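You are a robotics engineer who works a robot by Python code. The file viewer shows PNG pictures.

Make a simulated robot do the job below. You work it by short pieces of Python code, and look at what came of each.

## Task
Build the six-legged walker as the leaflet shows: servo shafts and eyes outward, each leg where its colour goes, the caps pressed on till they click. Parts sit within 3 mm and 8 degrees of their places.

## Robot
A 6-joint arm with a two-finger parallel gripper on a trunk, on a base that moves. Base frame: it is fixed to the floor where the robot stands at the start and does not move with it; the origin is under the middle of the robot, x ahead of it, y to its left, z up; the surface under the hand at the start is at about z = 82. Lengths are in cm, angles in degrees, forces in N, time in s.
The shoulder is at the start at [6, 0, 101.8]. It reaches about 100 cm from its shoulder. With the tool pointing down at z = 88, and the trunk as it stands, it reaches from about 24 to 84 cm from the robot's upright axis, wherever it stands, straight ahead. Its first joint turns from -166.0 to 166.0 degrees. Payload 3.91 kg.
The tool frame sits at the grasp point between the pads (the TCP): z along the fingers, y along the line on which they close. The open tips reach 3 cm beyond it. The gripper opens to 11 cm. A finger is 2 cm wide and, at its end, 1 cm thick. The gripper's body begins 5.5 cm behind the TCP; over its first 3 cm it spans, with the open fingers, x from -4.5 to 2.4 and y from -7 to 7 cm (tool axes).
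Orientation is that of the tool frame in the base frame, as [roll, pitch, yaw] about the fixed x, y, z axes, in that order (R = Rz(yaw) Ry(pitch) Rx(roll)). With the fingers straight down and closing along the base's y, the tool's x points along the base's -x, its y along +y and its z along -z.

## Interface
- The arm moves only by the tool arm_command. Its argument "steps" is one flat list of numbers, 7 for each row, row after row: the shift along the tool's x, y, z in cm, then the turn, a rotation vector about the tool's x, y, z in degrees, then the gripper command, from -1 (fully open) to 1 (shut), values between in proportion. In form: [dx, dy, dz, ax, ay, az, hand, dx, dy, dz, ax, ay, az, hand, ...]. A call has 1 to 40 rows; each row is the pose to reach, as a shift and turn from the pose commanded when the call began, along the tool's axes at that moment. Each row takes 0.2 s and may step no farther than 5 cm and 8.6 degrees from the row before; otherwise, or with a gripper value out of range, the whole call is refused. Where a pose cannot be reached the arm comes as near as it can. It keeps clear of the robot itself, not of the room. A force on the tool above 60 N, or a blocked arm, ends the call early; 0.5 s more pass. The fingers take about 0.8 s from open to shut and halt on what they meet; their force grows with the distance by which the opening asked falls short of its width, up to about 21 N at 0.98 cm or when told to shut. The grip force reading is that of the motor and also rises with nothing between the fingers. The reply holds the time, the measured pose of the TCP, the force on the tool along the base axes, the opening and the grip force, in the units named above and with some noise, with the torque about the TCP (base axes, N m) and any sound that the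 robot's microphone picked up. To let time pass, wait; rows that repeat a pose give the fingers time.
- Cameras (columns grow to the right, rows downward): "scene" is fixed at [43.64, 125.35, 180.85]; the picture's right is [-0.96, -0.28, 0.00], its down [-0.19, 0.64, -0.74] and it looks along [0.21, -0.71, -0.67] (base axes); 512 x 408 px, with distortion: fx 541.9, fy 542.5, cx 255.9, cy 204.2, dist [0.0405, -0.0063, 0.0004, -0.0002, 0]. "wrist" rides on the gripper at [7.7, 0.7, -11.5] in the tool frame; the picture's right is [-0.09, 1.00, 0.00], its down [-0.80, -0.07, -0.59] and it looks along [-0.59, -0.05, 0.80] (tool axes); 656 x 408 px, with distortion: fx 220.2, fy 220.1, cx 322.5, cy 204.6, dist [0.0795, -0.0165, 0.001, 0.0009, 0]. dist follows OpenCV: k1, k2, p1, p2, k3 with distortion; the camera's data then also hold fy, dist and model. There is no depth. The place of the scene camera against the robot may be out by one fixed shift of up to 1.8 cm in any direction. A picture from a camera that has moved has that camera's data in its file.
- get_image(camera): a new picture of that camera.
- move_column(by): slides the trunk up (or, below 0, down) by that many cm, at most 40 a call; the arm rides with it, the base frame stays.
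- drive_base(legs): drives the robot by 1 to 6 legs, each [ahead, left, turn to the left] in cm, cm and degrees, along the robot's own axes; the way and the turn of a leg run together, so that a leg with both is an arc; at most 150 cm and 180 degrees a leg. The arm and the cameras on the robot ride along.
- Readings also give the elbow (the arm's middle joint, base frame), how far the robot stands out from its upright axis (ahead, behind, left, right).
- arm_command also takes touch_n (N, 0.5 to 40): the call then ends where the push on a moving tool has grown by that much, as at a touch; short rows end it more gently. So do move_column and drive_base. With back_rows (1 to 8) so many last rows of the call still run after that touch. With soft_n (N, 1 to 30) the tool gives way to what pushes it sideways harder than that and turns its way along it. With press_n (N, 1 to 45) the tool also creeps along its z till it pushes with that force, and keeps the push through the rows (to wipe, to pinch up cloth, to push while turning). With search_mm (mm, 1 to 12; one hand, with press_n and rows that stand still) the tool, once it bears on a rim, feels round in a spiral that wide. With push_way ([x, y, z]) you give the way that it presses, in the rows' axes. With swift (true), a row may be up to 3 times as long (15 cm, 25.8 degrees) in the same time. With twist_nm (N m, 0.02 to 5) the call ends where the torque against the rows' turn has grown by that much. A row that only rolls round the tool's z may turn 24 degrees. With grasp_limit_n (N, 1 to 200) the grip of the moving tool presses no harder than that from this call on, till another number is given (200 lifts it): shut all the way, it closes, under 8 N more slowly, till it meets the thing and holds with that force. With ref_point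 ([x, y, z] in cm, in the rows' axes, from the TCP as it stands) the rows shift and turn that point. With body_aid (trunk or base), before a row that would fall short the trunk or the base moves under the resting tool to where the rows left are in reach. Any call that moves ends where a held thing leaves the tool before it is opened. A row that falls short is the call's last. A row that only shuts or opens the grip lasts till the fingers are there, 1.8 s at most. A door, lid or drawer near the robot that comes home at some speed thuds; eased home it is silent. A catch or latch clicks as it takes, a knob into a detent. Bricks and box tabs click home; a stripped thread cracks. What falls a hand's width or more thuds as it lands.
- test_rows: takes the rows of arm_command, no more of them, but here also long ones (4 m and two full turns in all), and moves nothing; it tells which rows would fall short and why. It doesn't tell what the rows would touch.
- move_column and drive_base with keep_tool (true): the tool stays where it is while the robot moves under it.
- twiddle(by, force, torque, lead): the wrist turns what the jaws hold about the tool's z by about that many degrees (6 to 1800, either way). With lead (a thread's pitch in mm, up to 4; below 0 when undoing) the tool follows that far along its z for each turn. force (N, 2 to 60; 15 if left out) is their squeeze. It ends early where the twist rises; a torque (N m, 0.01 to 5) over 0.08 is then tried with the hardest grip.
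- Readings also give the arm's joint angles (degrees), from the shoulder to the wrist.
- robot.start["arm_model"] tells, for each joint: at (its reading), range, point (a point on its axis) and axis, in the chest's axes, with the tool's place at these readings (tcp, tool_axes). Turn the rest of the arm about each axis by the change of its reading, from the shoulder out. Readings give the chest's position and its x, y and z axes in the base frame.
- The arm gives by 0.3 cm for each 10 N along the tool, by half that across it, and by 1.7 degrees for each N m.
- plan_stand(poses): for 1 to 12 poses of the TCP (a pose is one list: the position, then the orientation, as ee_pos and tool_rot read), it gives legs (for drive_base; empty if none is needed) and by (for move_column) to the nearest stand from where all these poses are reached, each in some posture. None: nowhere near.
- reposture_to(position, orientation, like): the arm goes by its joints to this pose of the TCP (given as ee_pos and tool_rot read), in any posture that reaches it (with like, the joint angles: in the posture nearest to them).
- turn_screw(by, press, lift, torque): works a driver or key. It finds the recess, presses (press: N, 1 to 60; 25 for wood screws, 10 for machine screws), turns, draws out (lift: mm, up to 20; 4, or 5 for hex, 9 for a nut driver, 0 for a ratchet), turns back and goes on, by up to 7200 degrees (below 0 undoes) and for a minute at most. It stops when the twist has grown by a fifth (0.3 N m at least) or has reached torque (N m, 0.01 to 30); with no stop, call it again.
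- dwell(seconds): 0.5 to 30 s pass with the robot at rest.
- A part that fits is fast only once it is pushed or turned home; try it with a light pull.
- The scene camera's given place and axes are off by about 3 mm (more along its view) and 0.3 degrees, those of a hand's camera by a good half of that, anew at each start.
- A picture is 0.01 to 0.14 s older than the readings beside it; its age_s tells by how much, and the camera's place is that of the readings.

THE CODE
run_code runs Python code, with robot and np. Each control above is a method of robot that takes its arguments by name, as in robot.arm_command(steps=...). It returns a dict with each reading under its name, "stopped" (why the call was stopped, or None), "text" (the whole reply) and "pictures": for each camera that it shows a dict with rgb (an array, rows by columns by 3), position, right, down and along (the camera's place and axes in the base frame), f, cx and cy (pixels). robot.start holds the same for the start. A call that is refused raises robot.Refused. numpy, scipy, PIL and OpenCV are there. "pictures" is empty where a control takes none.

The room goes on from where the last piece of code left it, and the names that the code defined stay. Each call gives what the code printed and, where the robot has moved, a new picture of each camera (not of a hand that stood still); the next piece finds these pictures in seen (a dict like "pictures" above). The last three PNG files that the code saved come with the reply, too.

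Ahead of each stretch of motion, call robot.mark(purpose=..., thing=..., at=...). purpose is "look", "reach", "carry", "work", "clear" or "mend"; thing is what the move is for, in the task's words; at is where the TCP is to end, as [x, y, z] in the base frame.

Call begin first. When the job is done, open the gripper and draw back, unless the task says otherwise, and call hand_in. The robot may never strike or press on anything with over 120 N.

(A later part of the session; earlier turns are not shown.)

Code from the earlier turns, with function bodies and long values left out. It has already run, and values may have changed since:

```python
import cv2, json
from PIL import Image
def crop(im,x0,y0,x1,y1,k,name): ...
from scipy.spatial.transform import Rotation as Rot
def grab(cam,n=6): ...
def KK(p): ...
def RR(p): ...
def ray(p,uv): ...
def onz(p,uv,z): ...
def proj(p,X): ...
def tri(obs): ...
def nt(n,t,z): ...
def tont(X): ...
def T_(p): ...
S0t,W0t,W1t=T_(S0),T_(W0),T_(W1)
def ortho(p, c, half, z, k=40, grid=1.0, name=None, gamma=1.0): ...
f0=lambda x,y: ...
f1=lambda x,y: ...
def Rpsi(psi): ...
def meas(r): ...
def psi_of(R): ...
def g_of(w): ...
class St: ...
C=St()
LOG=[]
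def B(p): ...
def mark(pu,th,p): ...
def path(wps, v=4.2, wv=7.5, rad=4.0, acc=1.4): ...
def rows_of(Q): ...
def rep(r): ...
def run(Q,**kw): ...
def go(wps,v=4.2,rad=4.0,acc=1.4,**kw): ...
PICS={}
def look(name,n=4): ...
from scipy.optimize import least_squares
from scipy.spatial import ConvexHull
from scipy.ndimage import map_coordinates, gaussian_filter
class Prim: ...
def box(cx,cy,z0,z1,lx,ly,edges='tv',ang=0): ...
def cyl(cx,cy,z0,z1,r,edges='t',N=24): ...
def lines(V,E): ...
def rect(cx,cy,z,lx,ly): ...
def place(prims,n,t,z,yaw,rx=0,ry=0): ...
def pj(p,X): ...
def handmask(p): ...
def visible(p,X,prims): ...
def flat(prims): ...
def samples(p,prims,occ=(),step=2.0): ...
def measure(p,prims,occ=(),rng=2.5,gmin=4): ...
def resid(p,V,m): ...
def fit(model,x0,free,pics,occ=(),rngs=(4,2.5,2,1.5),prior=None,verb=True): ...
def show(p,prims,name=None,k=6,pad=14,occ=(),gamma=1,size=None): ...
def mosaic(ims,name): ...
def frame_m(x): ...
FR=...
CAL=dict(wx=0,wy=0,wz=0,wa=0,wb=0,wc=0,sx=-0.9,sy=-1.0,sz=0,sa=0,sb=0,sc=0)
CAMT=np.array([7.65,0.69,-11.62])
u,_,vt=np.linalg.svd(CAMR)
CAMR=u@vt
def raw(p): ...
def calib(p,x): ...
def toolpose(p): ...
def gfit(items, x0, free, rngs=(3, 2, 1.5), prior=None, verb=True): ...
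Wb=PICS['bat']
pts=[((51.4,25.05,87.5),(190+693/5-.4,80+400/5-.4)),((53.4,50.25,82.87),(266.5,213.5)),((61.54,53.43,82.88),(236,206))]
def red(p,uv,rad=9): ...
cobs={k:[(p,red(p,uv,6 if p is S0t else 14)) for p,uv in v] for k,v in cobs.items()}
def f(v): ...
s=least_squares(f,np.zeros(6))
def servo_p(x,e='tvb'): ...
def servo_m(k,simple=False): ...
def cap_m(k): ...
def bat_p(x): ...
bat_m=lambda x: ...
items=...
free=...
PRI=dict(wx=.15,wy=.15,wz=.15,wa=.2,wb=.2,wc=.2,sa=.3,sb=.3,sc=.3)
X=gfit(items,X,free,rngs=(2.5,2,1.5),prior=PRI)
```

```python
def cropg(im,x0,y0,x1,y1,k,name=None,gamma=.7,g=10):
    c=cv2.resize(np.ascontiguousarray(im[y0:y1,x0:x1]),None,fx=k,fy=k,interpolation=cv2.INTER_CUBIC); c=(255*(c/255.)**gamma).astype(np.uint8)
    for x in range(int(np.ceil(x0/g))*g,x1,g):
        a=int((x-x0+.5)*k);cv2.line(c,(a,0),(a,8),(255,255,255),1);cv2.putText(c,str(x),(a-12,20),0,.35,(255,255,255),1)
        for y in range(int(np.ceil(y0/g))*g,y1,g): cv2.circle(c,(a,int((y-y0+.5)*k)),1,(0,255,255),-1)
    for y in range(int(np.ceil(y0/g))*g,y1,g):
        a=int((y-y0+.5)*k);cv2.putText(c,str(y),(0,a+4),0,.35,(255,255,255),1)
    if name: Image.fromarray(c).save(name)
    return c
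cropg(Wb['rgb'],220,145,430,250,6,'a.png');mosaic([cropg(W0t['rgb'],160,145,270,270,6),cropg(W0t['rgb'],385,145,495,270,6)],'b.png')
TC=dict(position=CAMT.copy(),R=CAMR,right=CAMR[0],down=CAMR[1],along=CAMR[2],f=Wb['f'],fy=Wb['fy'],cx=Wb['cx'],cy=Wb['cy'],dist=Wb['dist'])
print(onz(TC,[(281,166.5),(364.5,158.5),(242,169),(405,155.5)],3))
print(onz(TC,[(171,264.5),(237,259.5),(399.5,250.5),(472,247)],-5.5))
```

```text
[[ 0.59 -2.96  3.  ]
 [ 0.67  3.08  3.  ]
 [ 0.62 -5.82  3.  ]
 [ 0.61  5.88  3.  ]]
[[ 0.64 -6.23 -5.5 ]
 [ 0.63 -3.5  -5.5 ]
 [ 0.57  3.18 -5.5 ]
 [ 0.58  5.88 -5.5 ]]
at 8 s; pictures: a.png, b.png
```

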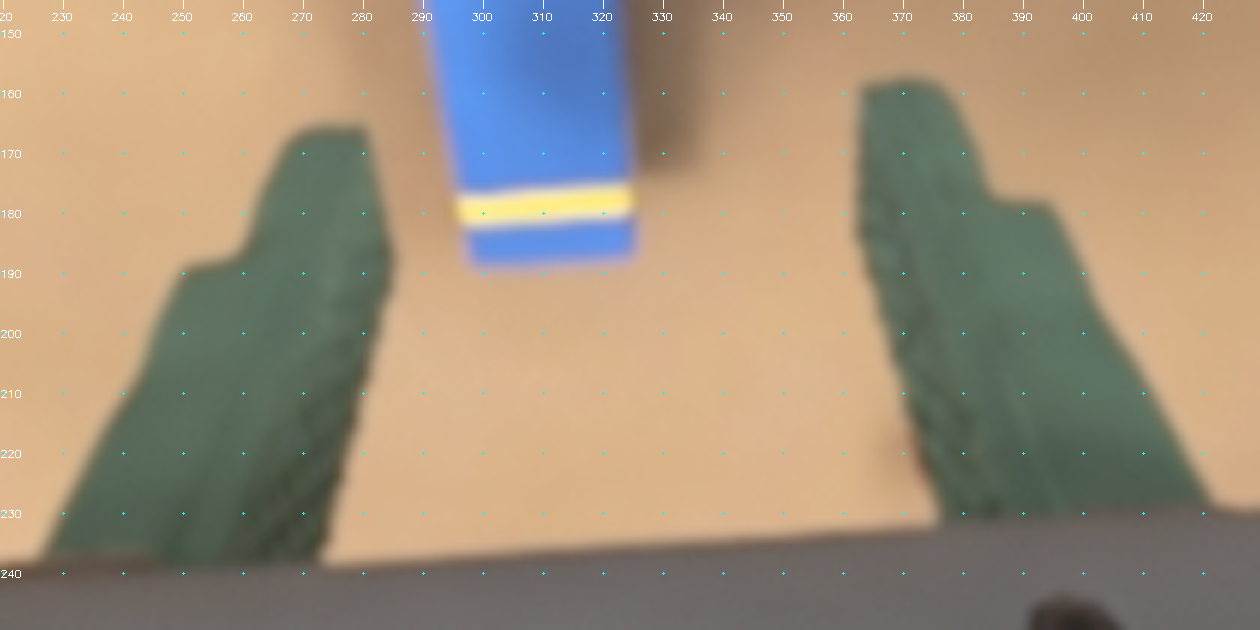

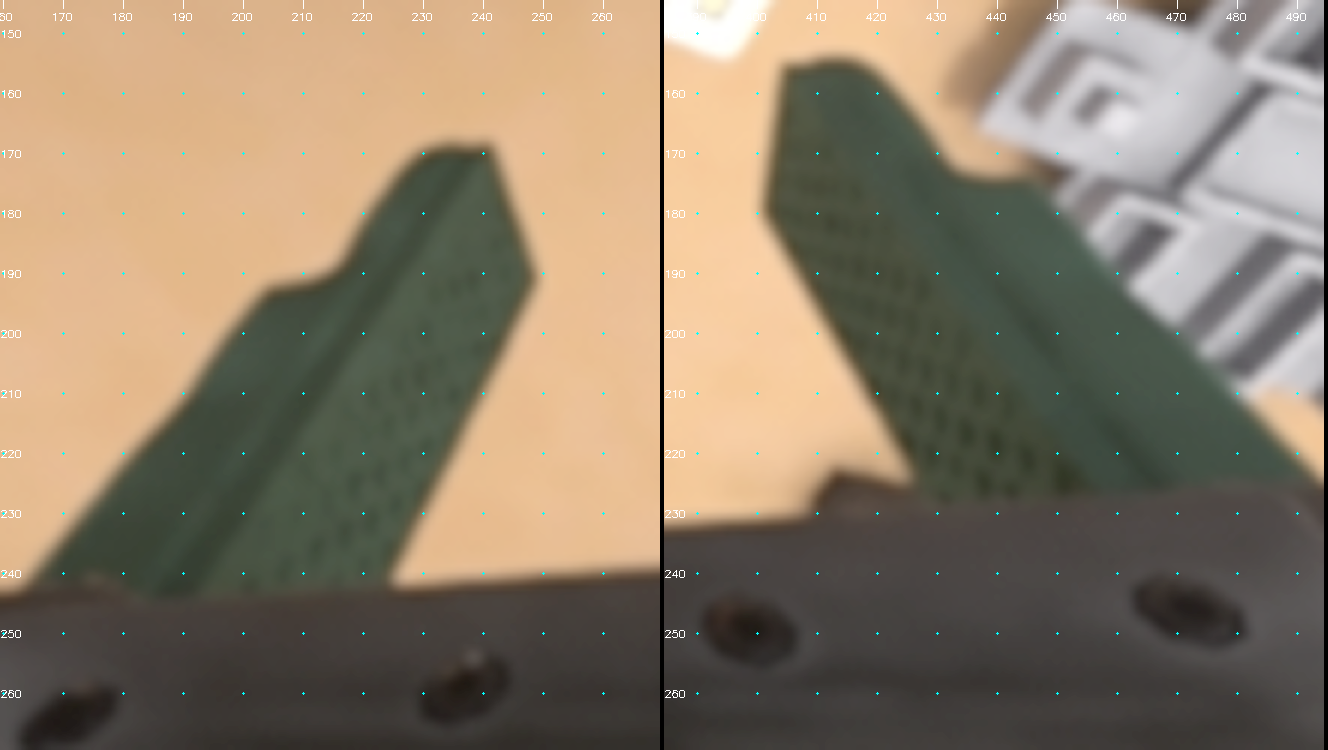

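```python
def ony(p,uv,y):
    d=ray(p,uv); t=(y-p['position'][1])/d[:,1]; return (p['position']+d*t[:,None])
for y0 in(0,):
    print(ony(TC,[(241.7,168.3),(249,191),(224.6,241.5)],y0-5.515)); print(ony(TC,[(404.2,155.2),(401,179.5),(426,224.5)],y0+5.515))
    print(ony(TC,[(280.6,165.3),(285.3,188),(273,238)],y0-2.77)); print(ony(TC,[(363,158.4),(362,183),(376.2,231.5)],y0+2.77))
for z in(2.3,2.6,3): print(z,onz(TC,[(241.7,168.3),(404.2,155.2),(249,191),(401,179.5),(280.6,165.3),(363,158.4),(285.3,188),(362,183)],z).tolist().__repr__()[:0],onz(TC,[(241.7,168.3),(404.2,155.2),(249,191),(401,179.5),(280.6,165.3),(363,158.4),(285.3,188),(362,183)],z)[:,:2].ravel())
```

```text
[[ 1.01 -5.51  2.3 ]
 [-0.8  -5.52  2.2 ]
 [-0.86 -5.52 -2.85]]
[[ 1.06  5.51  2.12]
 [-0.73  5.51  2.05]
 [-0.82  5.51 -2.6 ]]
[[ 1.06 -2.77  2.2 ]
 [-0.7  -2.77  2.08]
 [-0.75 -2.77 -2.97]]
[[ 1.32  2.77  1.67]
 [-0.64  2.77  1.84]
 [-0.55  2.77 -3.19]]
2.3  [ 1.01 -5.51  0.98  5.58 -0.86 -5.56 -0.89  5.6   1.02 -2.8   1.02  2.87 -0.84 -2.83 -0.92  2.84]
2.6  [ 0.87 -5.65  0.83  5.68 -1.05 -5.69 -1.07  5.71  0.87 -2.87  0.87  2.92 -1.02 -2.9  -1.1   2.89]
3  [ 0.68 -5.83  0.64  5.82 -1.29 -5.87 -1.32  5.85  0.68 -2.97  0.68  2.98 -1.26 -3.   -1.35  2.95]
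at 8 s; pictures: none, as the robot has not moved
```

```python
FUV=np.array([(241.7,168.3),(404.2,155.2),(249,191),(401,179.5),(280.6,165.3),(363,158.4),(285.3,188),(362,183)])
def fing_res(x):
    tc=dict(TC); tc['position']=CAMT+np.array([x['wx'],x['wy'],x['wz']]); tc['R']=Rot.from_rotvec(np.radians([x['wa'],x['wb'],x['wc']])).as_matrix()@CAMR
    P=[[sx*x['fw'],sy*(o+x['fb']),x['fz']] for o in(5.515,2.77) for sx in(1,-1) for sy in(-1,1)]
    return (pj(tc,P)-FUV).ravel()*4
def gfit(items,x0,free,rngs=(3,2,1.5),prior=None,verb=True,extra=fing_res):
    x=dict(x0); allp={id(p):p for it in items for p in it[1]}
    for rg in rngs:
        for p in allp.values(): calib(p,x)
        M=[]
        for it in items:
            pr=it[0](x); occ=it[2](x) if len(it)>2 else ()
            M.append([(p,m) for p,m in[(p,measure(p,pr,occ,rg)) for p in it[1]] if m is not None])
        def f(v):
            y=dict(x);y.update(zip(free,v));o=[]
            for p in allp.values(): calib(p,y)
            for it,Ms in zip(items,M):
                V,_=flat(it[0](y)); o+=[resid(p,V,m) for p,m in Ms]
            o=np.concatenate(o); o=np.sign(o)*np.sqrt(2*.16*(np.sqrt(1+o*o/.16)-1))
            return np.concatenate([o,extra(y),np.array([(y[k]-(0 if k in CAL and k[0]=='w' else x0[k]))/(prior or {}).get(k,3)*1.0 for k in free])])
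        s=least_squares(f,[x[k] for k in free],max_nfev=12); x.update(zip(free,[float(a) for a in s.x]))
    for p in allp.values(): calib(p,x)
    if verb: print({k:round(x[k],2) for k in free},'n',len(s.fun),'mad %.2f'%np.median(abs(s.fun)))
    return x
X.update(fw=.95,fb=.05,fz=2.4)
X=gfit(items,X,free+['fw','fb','fz'],rngs=(2,1.5),prior=PRI); print(fing_res(X)/4)
print(fit(bat_m,X,['bn','bt','bpsi'],[Wb])['BH']); print(toolpose(Wb)[0],psi_of(toolpose(Wb)[1]),Wb['cmd'])
```

```text
{'wx': -0.01, 'wy': -0.05, 'wz': 0.01, 'wa': 0.07, 'wb': -0.1, 'wc': 0.02, 'sx': -0.68, 'sy': -0.94, 'sz': -0.16, 'sa': -0.11, 'sb': -0.17, 'sc': -0.07, 'n': 51.5, 't': 35.11, 'yaw': -0.42, 'zr': 86.56, 'px': 4.53, 'py': 6.02, 'zb': 86.11, 'zp': 84.92, 'hy': -10.11, 'hz1': 86.53, 'hz2': 87.66, 'zt': 82.65, 'ch': 0.97, 'cr': 0.86, 'SH': 3.34, 'SL': 3.96, 'SW': 2.04, 's1n': 64.51, 's1t': 95.49, 's1a': -76.44, 's6n': 68.61, 's6t': 30.96, 's6a': -87.75, 'bn': 51.65, 'bt': 78.59, 'bpsi': -17.52, 'BH': 2.81, 'BL': 9.93, 'BW': 2.75, 'c1n': 58.38, 'c1t': 96.22, 'c2n': 65.03, 'c2t': 82.41, 'c3n': 66.38, 'c3t': 72.78, 'c4n': 49.35, 'c4t': 65.3, 'c5n': 61.38, 'c5t': 53.15, 'c6n': 53.32, 'c6t': 49.94, 'fw': 0.94, 'fb': 0.08, 'fz': 2.37} n 3013 mad 0.23
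[-0.31  0.1   0.23 -0.31  0.3   0.07 -0.24 -0.1  -0.1   0.15 -0.14  0.24  0.36  0.37  0.24 -0.53]
{'bn': 51.654, 'bt': 78.592, 'bpsi': -17.534} n 273 mad 0.21
2.8064931012154584
[52.9  79.69 92.45] -17.17259963316612 (array([53. , 79.7, 92.5]), np.float64(-17.0))
at 8 s; pictures: none, as the robot has not moved
```

```python
def sync(p):
    P,R=toolpose(p); print('sync: actual-cmd',P-C.p,'dpsi %.2f'%((psi_of(R)-C.psi+180)%360-180),'tilt',np.degrees(R[:2,2])); C.p=P.copy(); C.psi=C.psi+((psi_of(R)-C.psi+180)%360-180)
def look(name,n=4):
    p=T_(grab('wrist',n)); p['cmd']=(C.p.copy(),C.psi); p['meas']=meas(LOG[-1]); p['open']=LOG[-1]['opening']; PICS[name]=p; calib(p,X); sync(p); return p
sync(Wb)
g=(X['bn'],X['bt'],86.95)
mark('reach','battery',g)
Q=path([(g[0],g[1],89.3,X['bpsi'],4.6),(*g,X['bpsi'],4.6)],v=3,rad=2,acc=1.0)
r=run(np.vstack([Q,[*g,X['bpsi'],0]]))
Wg=look('batg')
X2=fit(bat_m,X,['bn','bt','bpsi'],[Wg]); show(Wg,bat_m(X2),'a.png',size=900);
```

```text
sync: actual-cmd [-0.1  -0.01 -0.05] dpsi -0.17 tilt [ 0.18 -0.2 ]
t=10.0 tcp [51.6  78.55 86.99] psi -17.3 tilt [-0.07  0.13] F [0.09 0.04 0.  ] Tq [-0.01  0.02 -0.01] open 0.0 gf 16.2 stop None
   >> joints allow a turn about the tool's z of: [110.0, -230.0]
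sync: actual-cmd [ 0.08  0.06 -0.1 ] dpsi 0.38 tilt [-0.12  0.15]
{'bn': 51.655, 'bt': 78.592, 'bpsi': -17.521} n 3 mad 0.00
at 10 s; pictures: scene, wrist, a.png
```

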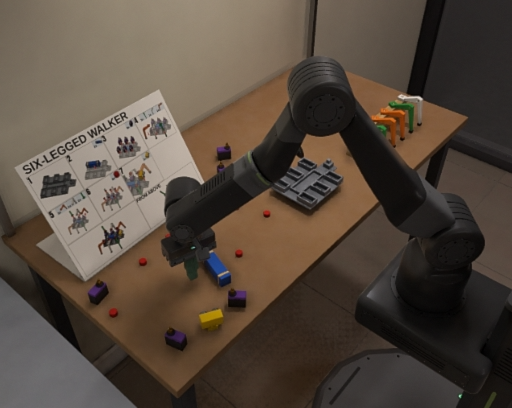

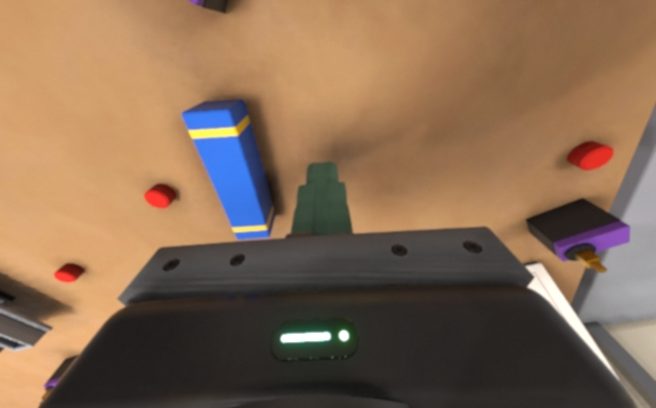

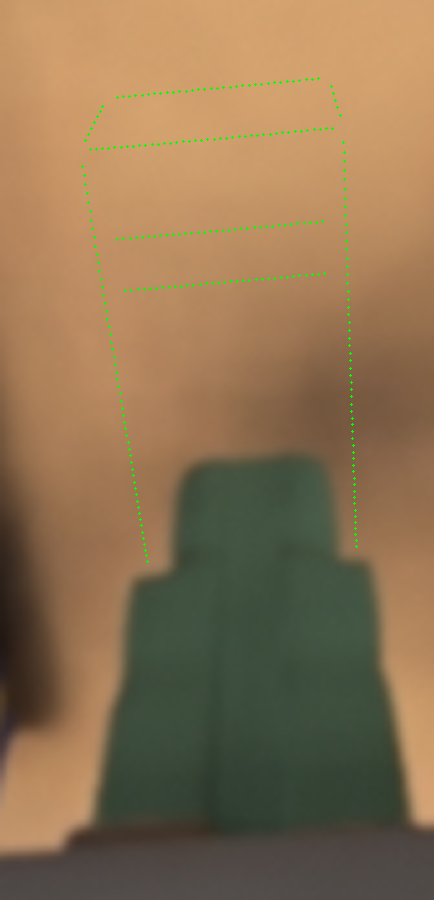

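```python
print(r['text'])
def scene(n=6):
    p=T_(grab('scene',n)); calib(p,X); return p
S1=scene()
print(onz(Wg,[(184,113),(245,102),(236,238),(270,236)],85.45))
P=onz(Wg,[(184,113),(245,102),(236,238),(270,236)],85.45); c=P.mean(0); d=P[2:].mean(0)-P[:2].mean(0)
X.update(bn=c[0],bt=c[1],bpsi=np.degrees(np.arctan2(d[1],d[0])))
X2=fit(bat_m,X,['bn','bt','bpsi','BH','BW','BL'],[Wg,S1],rngs=(5,3,2,1.5)); 
X=fit(bat_m,X,['bn','bt','bpsi'],[Wg],rngs=(5,3,2,1.5)); mosaic([show(Wg,bat_m(X),size=800),show(S1,bat_m(X),size=600)],'a.png')
Image.fromarray(cv2.resize(np.clip(cv2.absdiff(S1['rgb'],S0t['rgb']).astype(int)*4,0,255).astype(np.uint8),None,fx=2.5,fy=2.5)).save('b.png')
```

```text
time_s: 10.0
ee_pos: [79.53, 50.08, 86.99]
tool_rot: [179.9, -0.1, 138.2]
ft_force: [0.1, 0.0, 0.0]
torque: [0.0, 0.02, -0.01]
opening: 0.0
grasp_force: 16.2
joint angles: [-44.3, 47.9, 0.0, 81.4, 0.3, 50.4, 61.3]
elbow: [54.09, 47.59, 134.31]
joints allow a turn about the tool's z of: [110.0, -230.0]
trunk travel left (down, up): [-43.3, 10.7]
robot x, y, heading: [22.14, 40.64, -24.5]
stands out: [53.8, 28.0, 43.2, 28.0]
chest position: [21.95, 40.47, 101.7]
chest axes: [[0.9101, -0.4144, -0.001], [0.4144, 0.9101, -0.0014], [0.0015, 0.0008, 1.0]]
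[[44.92 73.26 85.45]
 [45.64 76.65 85.45]
 [54.02 70.12 85.45]
 [54.89 72.75 85.45]]
{'bn': 49.946, 'bt': 72.839, 'bpsi': -17.728, 'BH': 2.795, 'BW': 2.675, 'BL': 9.927} n 387 mad 0.18
{'bn': 49.943, 'bt': 72.835, 'bpsi': -17.821} n 322 mad 0.33
at 10 s; pictures: a.png, b.png
```

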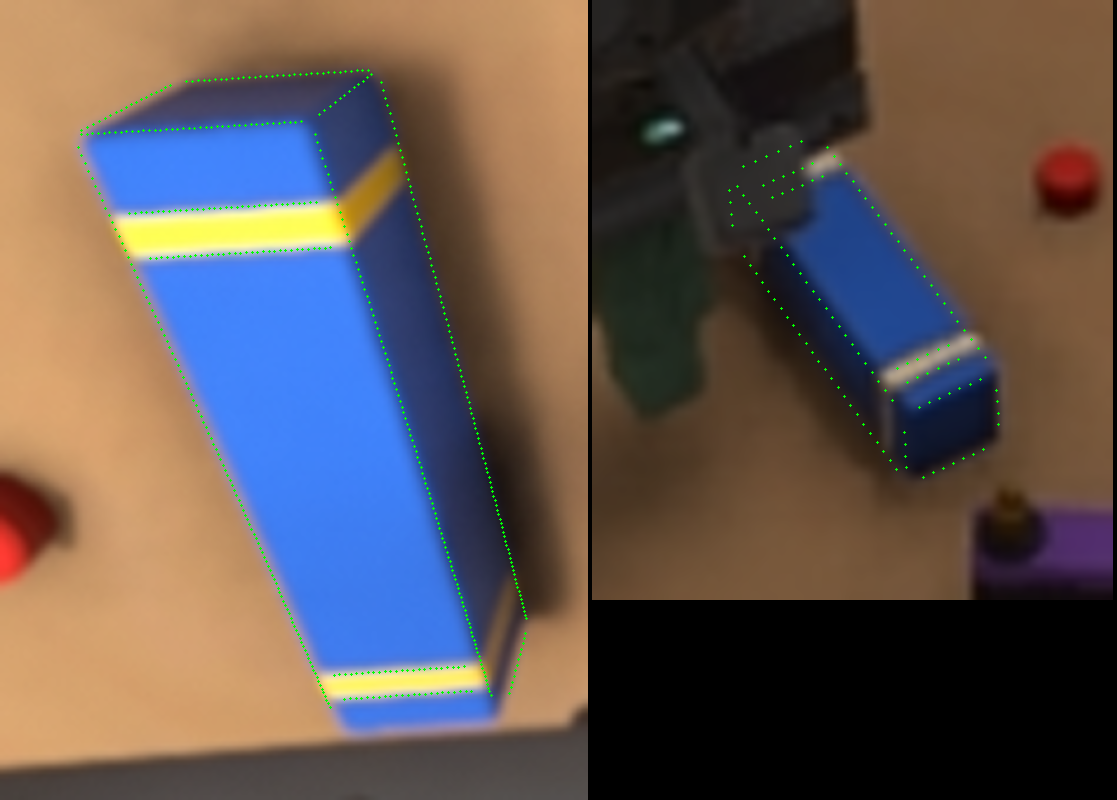

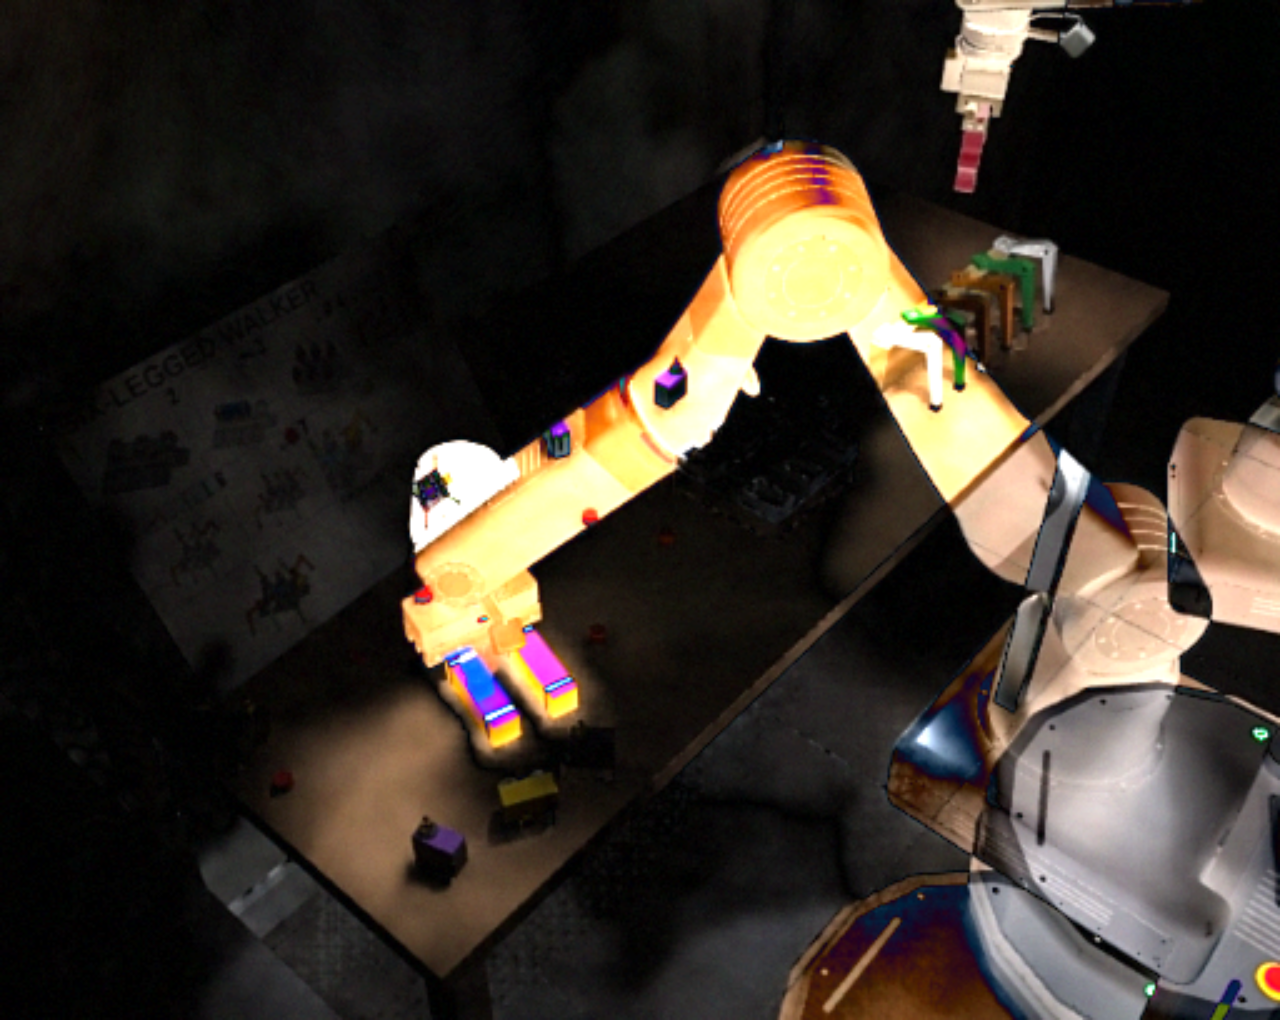

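```python
g=(X['bn'],X['bt'],86.95); ps=X['bpsi']
mark('mend','battery',g)
r=go([(C.p[0],C.p[1],89.8,C.psi,3.0),(g[0],g[1],89.8,ps,5.2),(*g,ps,5.2)],v=3,rad=1.2,acc=1.0)
Wg2=look('batg2')
X2=fit(bat_m,X,['bn','bt','bpsi'],[Wg2]); show(Wg2,bat_m(X2),'a.png',size=800)
m=measure(Wg2,bat_m(X2))
if m is not None and len(m['w'])>100 and np.hypot(X2['bn']-X['bn'],X2['bt']-X['bt'])<.3:
    r=run([[*C.p,C.psi,0]])
```

```text
t=11.8 tcp [49.9  72.86 86.98] psi -17.9 tilt [-0.29  0.09] F [ 0.49 -0.11  0.4 ] Tq [-0.01  0.03 -0.01] open 5.18 gf 0.2 stop None
   >> joints allow a turn about the tool's z of: [110.0, -230.0]
sync: actual-cmd [-0.06  0.08 -0.01] dpsi -0.01 tilt [-0.33  0.06]
{'bn': 49.895, 'bt': 72.886, 'bpsi': -17.555} n 246 mad 0.27
t=13.0 tcp [49.91 72.86 87.01] psi -17.9 tilt [-0.35 -0.1 ] F [ 0.07 -0.63 -0.3 ] Tq [-0.03  0.01 -0.02] open 2.78 gf 20.9 stop None
   >> mean force: [-0.2, -0.17, 0.02]
   >> joints allow a turn about the tool's z of: [110.0, -230.0]
at 13 s; pictures: scene, wrist, a.png
```

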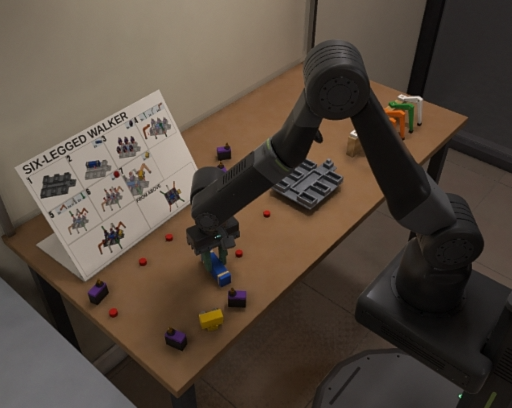

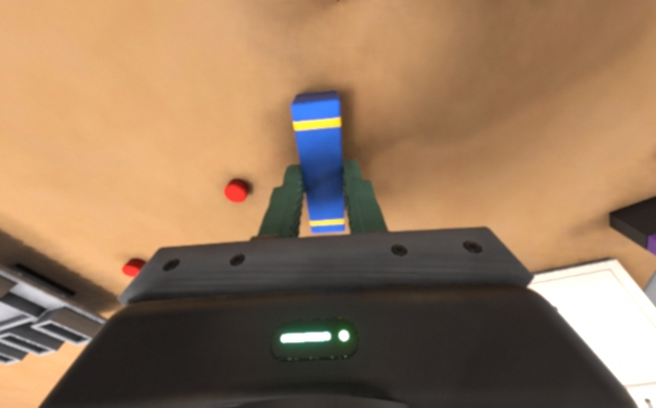

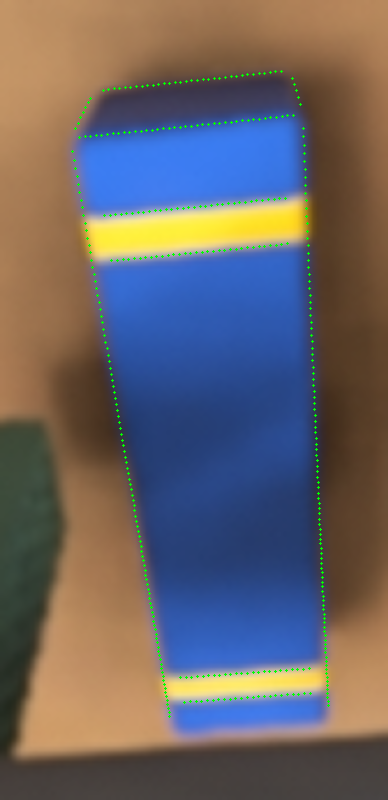

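```python
mark('carry','battery',(X['n'],X['t'],89.3))
ps=-90+X['yaw']
r=go([(C.p[0],C.p[1],93.5,C.psi,0),(X['n'],X['t'],93.5,ps,0),(X['n'],X['t'],91.3,ps,0)],rad=4)
Wh=look('bath')
def held(prims_fn,p,key='h'):
    P,R=toolpose(p); ps=psi_of(R)
    return lambda x:place(prims_fn(x),x[key+'n'],x[key+'t'],x[key+'z'],x[key+'a'],x.get(key+'rx',0),x.get(key+'ry',0))
X.update(hn=C.p[0],ht=C.p[1],hz=C.p[2]-4.33,ha=C.psi,hrx=0,hry=0)
hm=held(bat_p,Wh)
Xh=fit(hm,X,['hn','ht','hz','ha','hry'],[Wh],prior=dict(hz=.1,hry=1))
Xf=fit(frame_m,X,['n','t','yaw'],[Wh],occ=hm(Xh),rngs=(3,2,1.5))
Xf2=fit(frame_m,X,['n','t','yaw','zr','zb'],[Wh],occ=hm(Xh),rngs=(3,2,1.5))
show(Wh,frame_m(Xf)+hm(Xh),'a.png',size=1300);
```

```text
t=17.1 tcp [51.36 34.99 91.51] psi -90.5 tilt [0.  0.2] F [ 0.01  0.22 -2.2 ] Tq [ 0.   -0.03 -0.02] open 2.78 gf 20.8 stop None
   >> joints allow a turn about the tool's z of: [80.0, -250.0]
sync: actual-cmd [-0.12 -0.05  0.06] dpsi -0.15 tilt [-0.2   0.25]
{'hn': 51.368, 'ht': 35.05, 'hz': 87.015, 'ha': -90.624, 'hry': 0.271} n 195 mad 0.24
{'n': 51.417, 't': 35.027, 'yaw': -0.528} n 788 mad 0.58
{'n': 51.424, 't': 34.954, 'yaw': -0.527, 'zr': 86.441, 'zb': 85.626} n 827 mad 0.49
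at 17 s; pictures: scene, wrist, a.png
```

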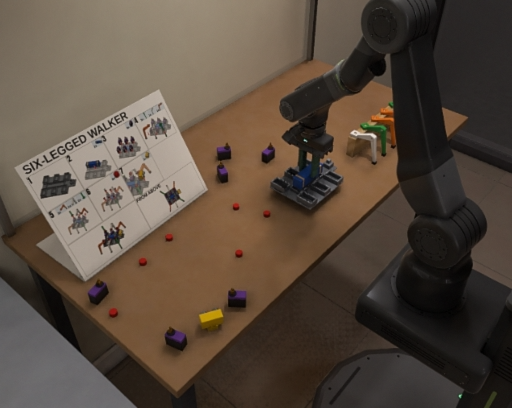

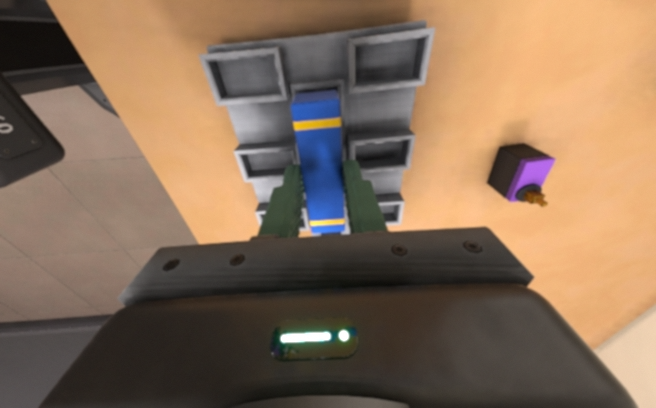

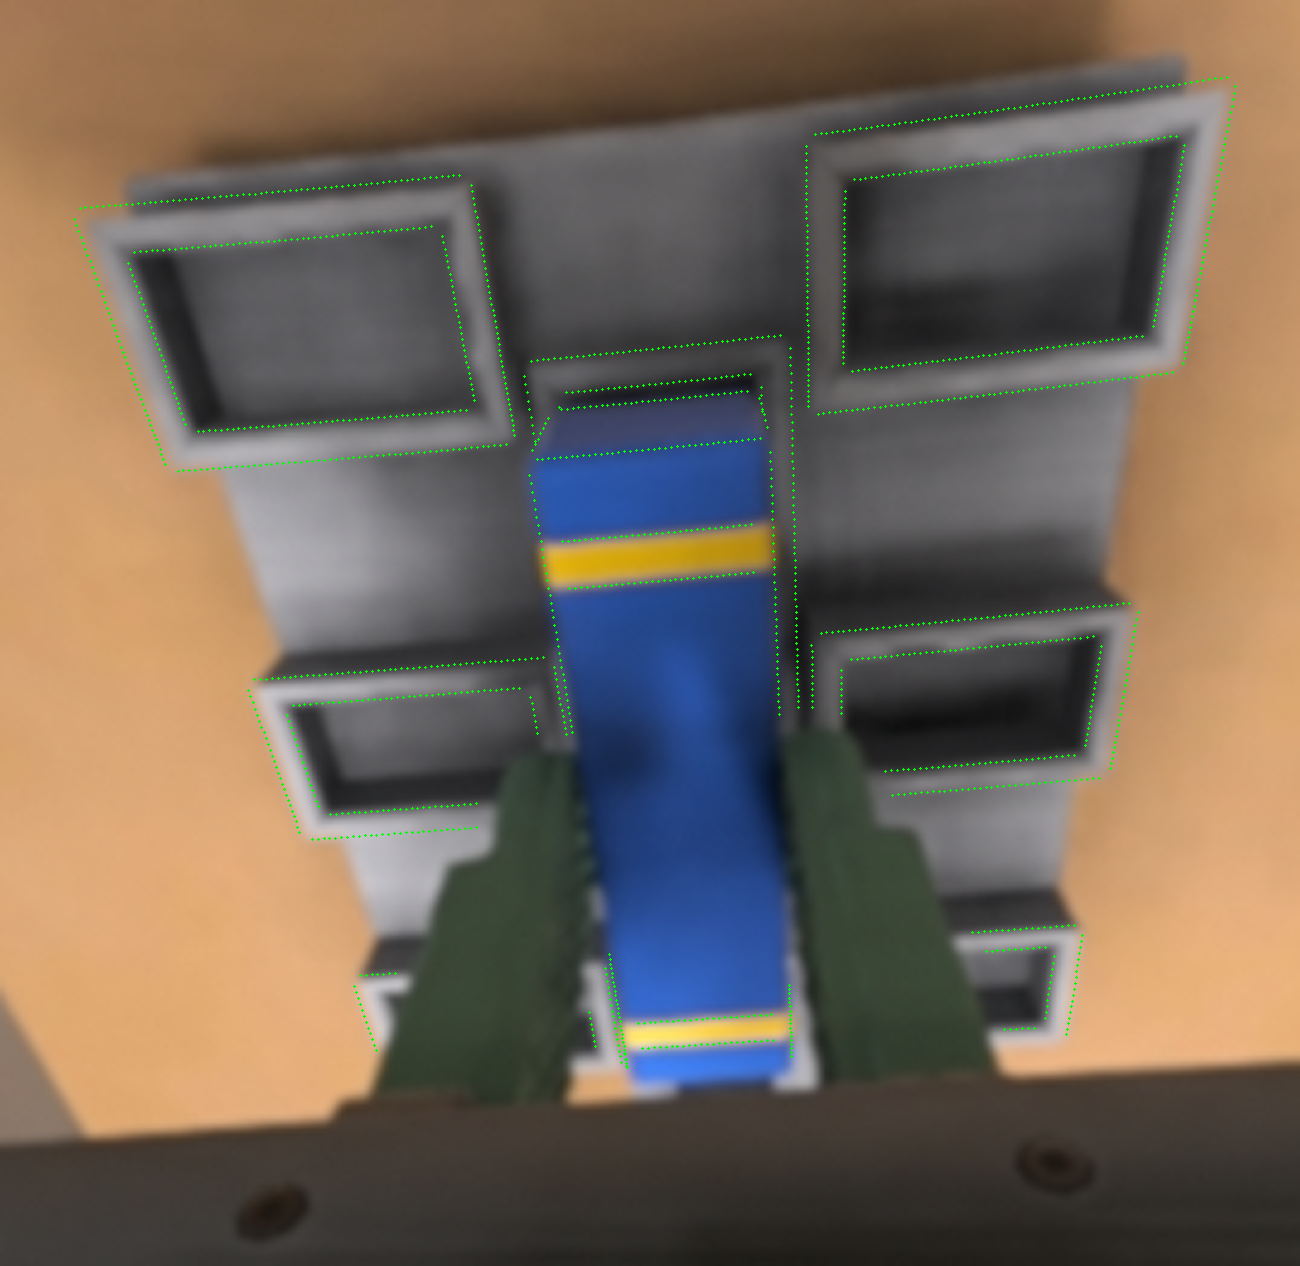

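```python
_fm=frame_m
def frame_m(x):
    P=_fm(x); a=x['PW']/2;b=x['PL']/2;z=x['zp']
    return P+place([lines([[-a,-b,z],[-a,b,z],[a,b,z],[a,-b,z]],[(0,1),(1,2),(2,3)])],x['n'],x['t'],0,x['yaw'])
hb=hm(Xh)
X.update(wl=.38,il=4.1,iw=2.1,bwl=.35,PW=13.9,PL=15.4,zp=85.1,zb=85.9)
Xn=fit(frame_m,X,['n','t','yaw','zr','il','iw','wl','px','PW','PL'],[Wh],occ=hb,rngs=(4,3,2,1.5),prior=dict(zr=.2))
X.update({k:Xn[k] for k in['il','iw','wl','PW','PL']})
bat0=dict(b0n=51.65,b0t=78.59,b0a=-17.52); X.update(bat0)
items=[(frame_m,[S0t,W0t,W1t,Wb,Wg2]),(frame_m,[Wh],lambda x:hb),(lambda x:place(bat_p(x),x['b0n'],x['b0t'],x['zt'],x['b0a']),[S0t,Wb]),(bat_m,[Wg,Wg2]),(servo_m('s1',True),[S0t,Wb,Wg]),(servo_m('s6',True),[S0t,W1t,Wb,Wh])]+[(cap_m(k),[S0t,W0t,W1t,Wb,Wg,Wg2]) for k in cobs]
fr=free+['fw','fb','fz','b0n','b0t','b0a','il','iw','wl','PW','PL','bw','bl','bwl','by']
X=gfit(items,X,fr,rngs=(2.5,1.5),prior=PRI)
X=fit(servo_m('s6'),X,['so','br','bh','qw','qh','pw','ph'],[Wh,Wg,Wb],prior={k:.2 for k in X},rngs=(2,1.5,1.5)) if False else X
X=fit(lambda x:servo_m('s6')(x)+servo_m('s1')(x),X,['so','br','bh','qw','qh','pw','ph'],[Wh,Wg,Wb],prior={k:.2 for k in X},rngs=(2,1.5,1.5))
Xh=fit(hm,{**X,**{k:Xh[k] for k in('hn','ht','hz','ha')}},['hn','ht','hz','ha','hry'],[Wh],prior=dict(hz=.1,hry=1))
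Xf=fit(frame_m,X,['n','t','yaw'],[Wh],occ=hm(Xh),rngs=(2,1.5))
show(Wh,frame_m(X)+hm(Xh),'a.png',size=1300); mosaic([show(Wh,servo_m('s6')(X),size=600),show(Wg,servo_m('s1')(X),size=700)],'b.png')
```

```text
{'n': 51.437, 't': 34.997, 'yaw': -0.489, 'zr': 86.523, 'il': 4.08, 'iw': 2.077, 'wl': 0.377, 'px': 4.513, 'PW': 13.876, 'PL': 15.641} n 1029 mad 0.16
{'wx': 0.04, 'wy': -0.04, 'wz': -0.05, 'wa': 0.02, 'wb': -0.06, 'wc': 0.04, 'sx': -0.78, 'sy': -0.95, 'sz': 0.04, 'sa': -0.05, 'sb': -0.14, 'sc': 0.04, 'n': 51.43, 't': 35.07, 'yaw': -0.5, 'zr': 86.6, 'px': 4.51, 'py': 6.01, 'zb': 86.06, 'zp': 85.04, 'hy': -10.1, 'hz1': 86.57, 'hz2': 87.69, 'zt': 82.59, 'ch': 0.98, 'cr': 0.86, 'SH': 3.37, 'SL': 3.95, 'SW': 2.02, 's1n': 64.44, 's1t': 95.54, 's1a': -75.86, 's6n': 68.67, 's6t': 30.95, 's6a': -87.36, 'bn': 49.86, 'bt': 72.88, 'bpsi': -17.67, 'BH': 2.92, 'BL': 9.9, 'BW': 2.7, 'c1n': 58.32, 'c1t': 96.27, 'c2n': 64.99, 'c2t': 82.5, 'c3n': 66.35, 'c3t': 72.83, 'c4n': 49.28, 'c4t': 65.37, 'c5n': 61.35, 'c5t': 53.18, 'c6n': 53.27, 'c6t': 49.95, 'fw': 0.95, 'fb': 0.11, 'fz': 2.43, 'b0n': 51.59, 'b0t': 78.61, 'b0a': -17.43, 'il': 4.06, 'iw': 2.06, 'wl': 0.39, 'PW': 13.96, 'PL': 15.62, 'bw': 2.91, 'bl': 10.13, 'bwl': 0.36, 'by': -0.02} n 5633 mad 0.29
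{'so': 0.979, 'br': 0.874, 'bh': 0.217, 'qw': 0.809, 'qh': 0.991, 'pw': 0.376, 'ph': 0.682} n 606 mad 0.39
{'hn': 51.364, 'ht': 35.119, 'hz': 86.969, 'ha': -90.6, 'hry': 0.309} n 196 mad 0.26
{'n': 51.428, 't': 35.071, 'yaw': -0.495} n 1025 mad 0.17
at 17 s; pictures: a.png, b.png
```

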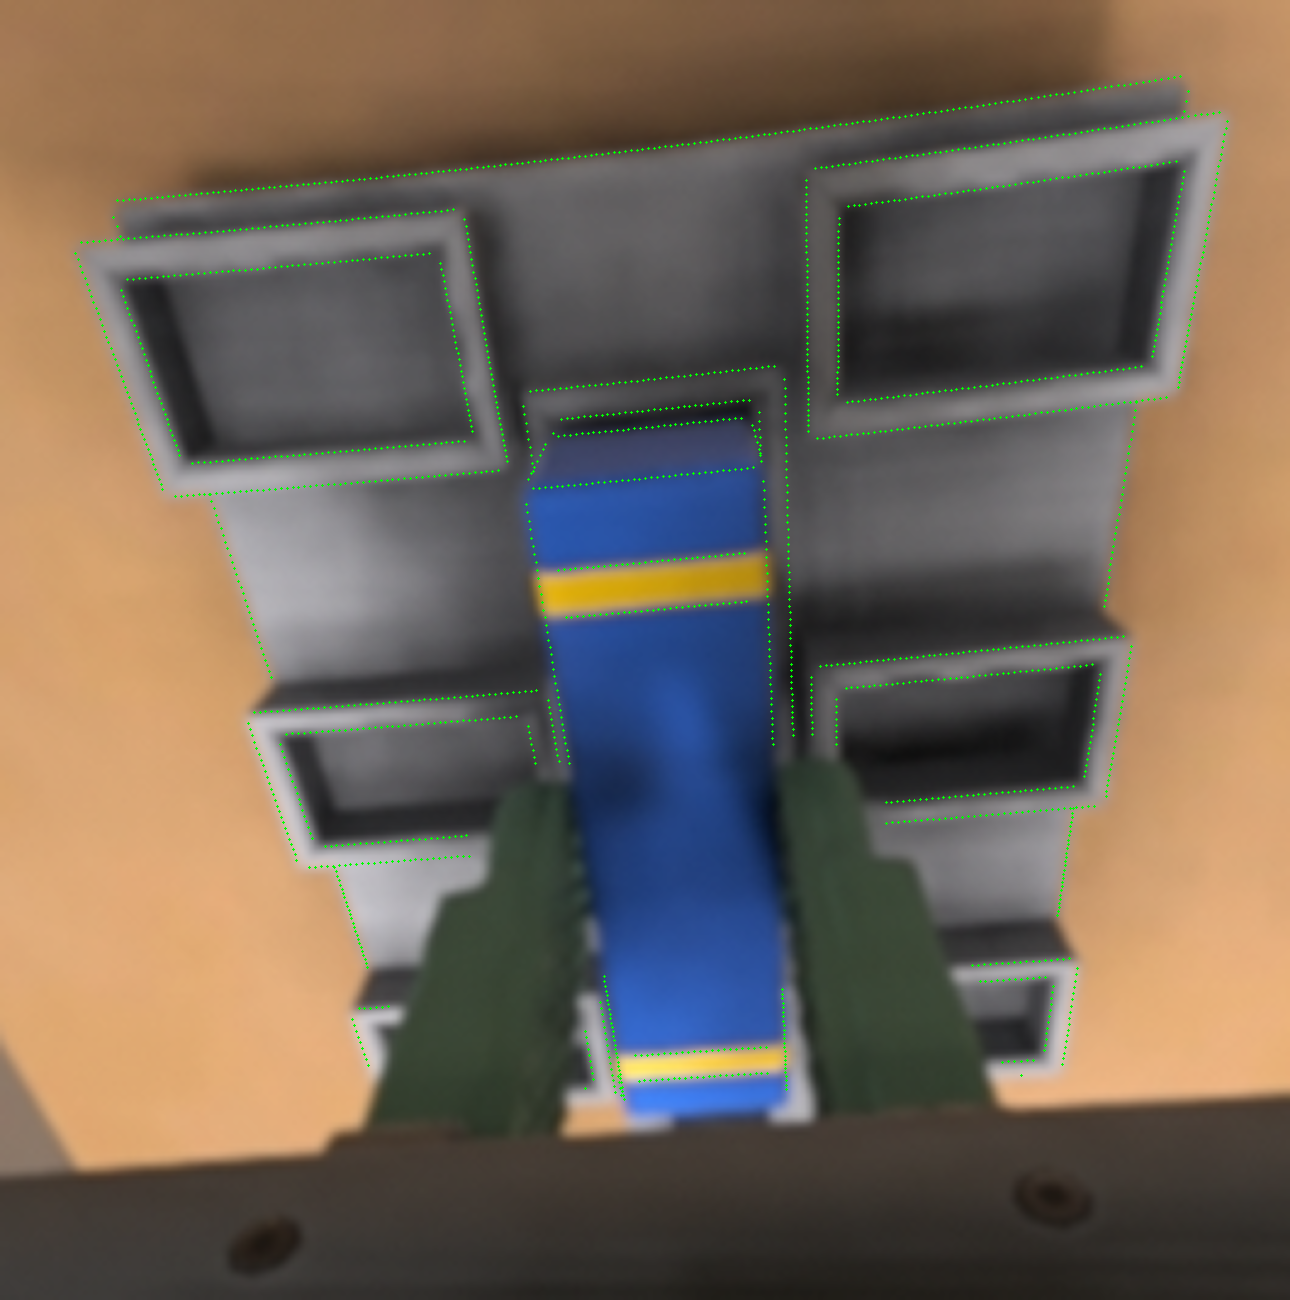

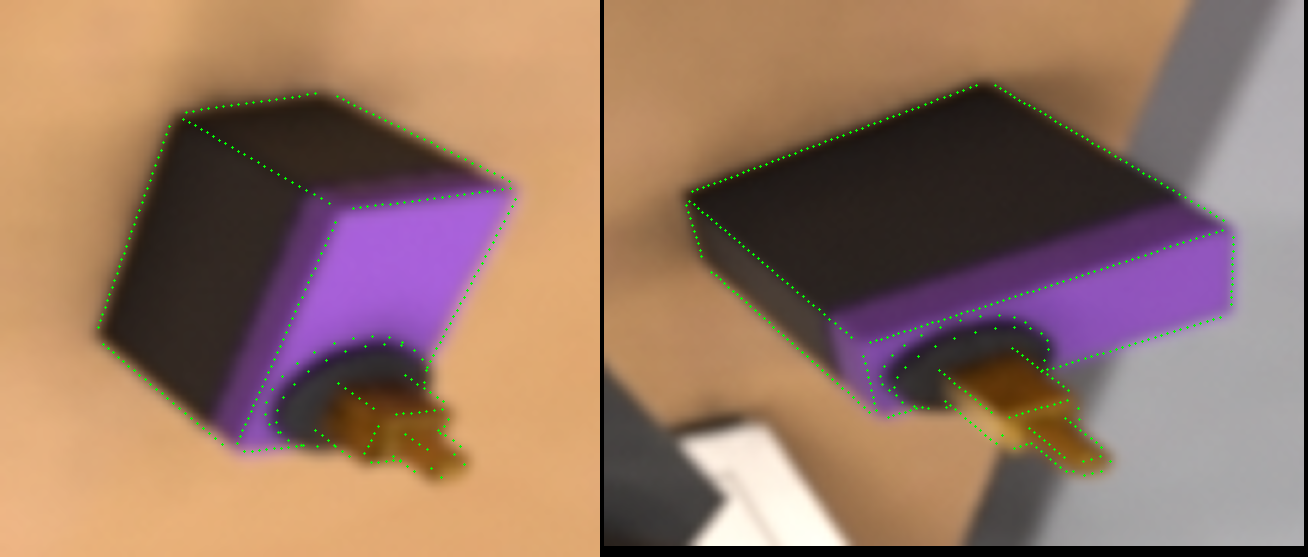

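```python
def down(tn,tt,z_end,psi,step=.22,first=None,**kw):
    # lateral correction in the first row, then straight down
    n=int(np.ceil((C.p[2]-z_end)/step)); zs=np.linspace(C.p[2],z_end,n+1)[1:]
    return run([[tn,tt,z,psi,C.w] for z in zs],**kw)
tn,tt=C.p[0]+Xf['n']-Xh['hn'],C.p[1]+Xf['t']-.02-Xh['ht']
mark('carry','battery',(tn,tt,89.3))
r=down(tn,tt,89.15,C.psi+.1,touch_n=6)
W=look('batp')
Xf=fit(frame_m,X,['n','t','yaw'],[W],occ=hm({**Xh,'hz':85.1}),rngs=(2,1.5))
Xh2=fit(hm,{**Xh,'hz':C.p[2]-4.37},['hn','ht','hz','ha','hry'],[W],prior=dict(hz=.1,hry=1))
show(W,frame_m(Xf)+hm(Xh2),'a.png',size=1000);
```

```text
t=19.7 tcp [51.38 34.96 89.89] psi -90.5 tilt [0.  0.3] F [ 0.55  0.47 -0.7 ] Tq [ 0.03  0.   -0.01] open 2.78 gf 21.0 stop stopped in row 11: the force on the tool changed by as much as was asked; the commanded pose now lies on the row's line, as far along as the tool got
   >> joints allow a turn about the tool's z of: [80.0, -250.0]
   >> stopped in row 11: the force on the tool changed by as much as was asked; the commanded pose now lies on the row's line, as far along as the tool got
sync: actual-cmd [ 0.03  0.07 -0.16] dpsi -0.00 tilt [-0.18  0.38]
{'n': 51.423, 't': 35.068, 'yaw': -0.363} n 1086 mad 0.22
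{'hn': 51.399, 'ht': 35.176, 'hz': 85.433, 'ha': -90.377, 'hry': 1.026} n 192 mad 0.26
at 20 s; pictures: scene, wrist, a.png
```

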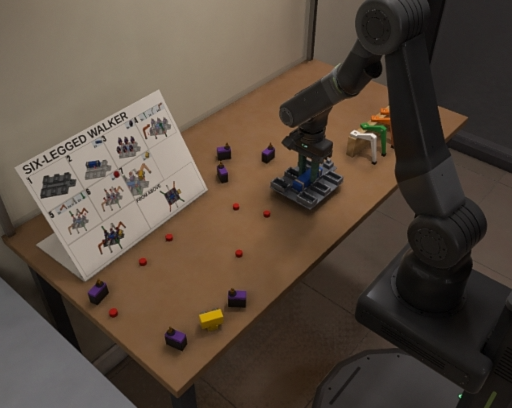

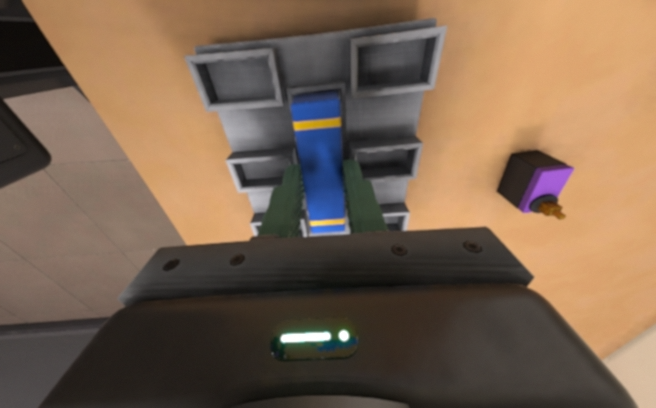

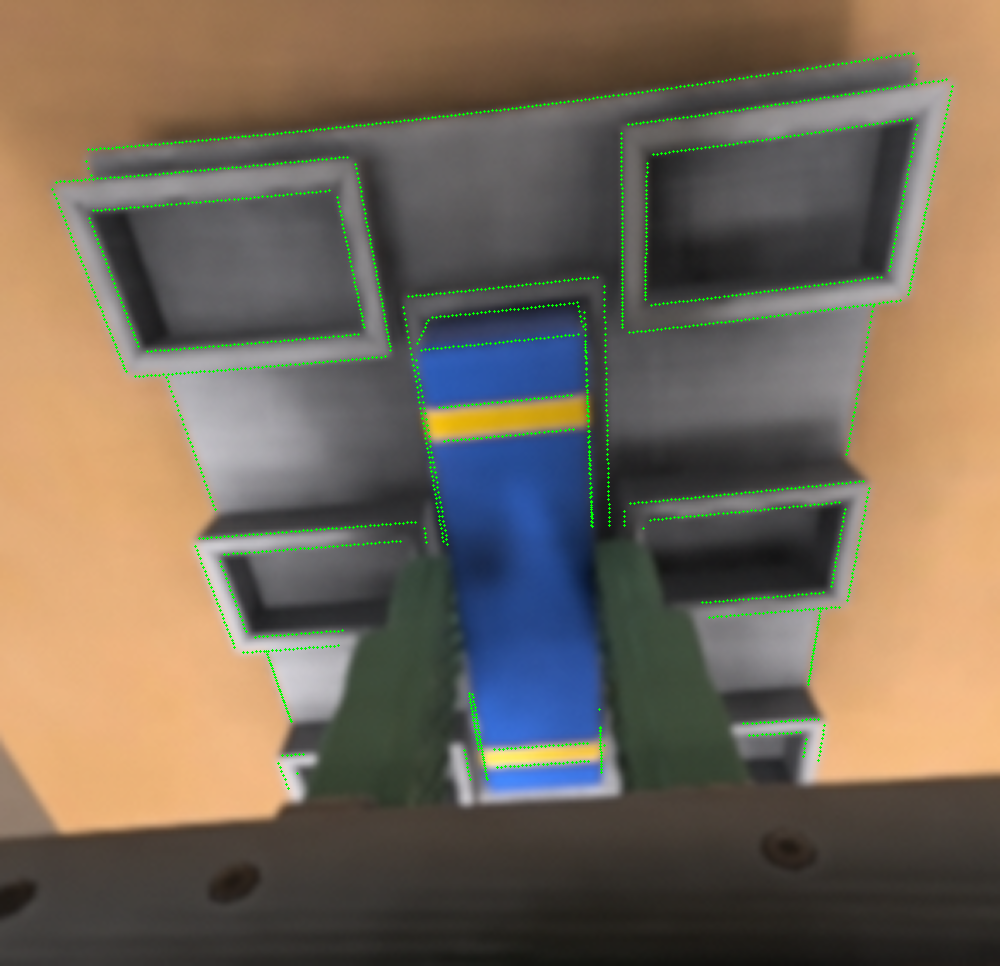

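```python
def floor_m(x):
    return frame_m({**x,'zp':84.9})[:-1]+place([rect(sx*x['px'],j*x['py'],x['zf'],x['il']-.04,x['iw']-.04) for sx in(-1,1) for j in(-1,0,1)],x['n'],x['t'],0,x['yaw'])
def floor_only(x): return place([rect(sx*x['px'],j*x['py'],x['zf'],x['il']-.04,x['iw']-.04) for sx in(-1,1) for j in(-1,0,1)],x['n'],x['t'],0,x['yaw'])
for z0 in(85.0,85.4): Xq=fit(floor_only,{**X,'zf':z0},['zf'],[W,Wh],occ=frame_m({**X,'zp':84.7})+hm(Xh2),rngs=(3,2,1.5))
mark('work','battery',C.p)
r=run([[*C.p,C.psi,0]]*4,press_n=12)
```

```text
{'zf': 85.24} n 241 mad 0.12
{'zf': 85.24} n 241 mad 0.12
t=20.6 tcp [51.4  34.95 89.89] psi -90.5 tilt [0.  0.3] F [-1.01  2.95  9.2 ] Tq [ 0.03  0.09 -0.01] open 2.78 gf 21.3 stop None
   >> mean force: [-0.16, 1.91, 9.01]
   >> joints allow a turn about the tool's z of: [80.0, -250.0]
at 21 s; pictures: scene, wrist
```

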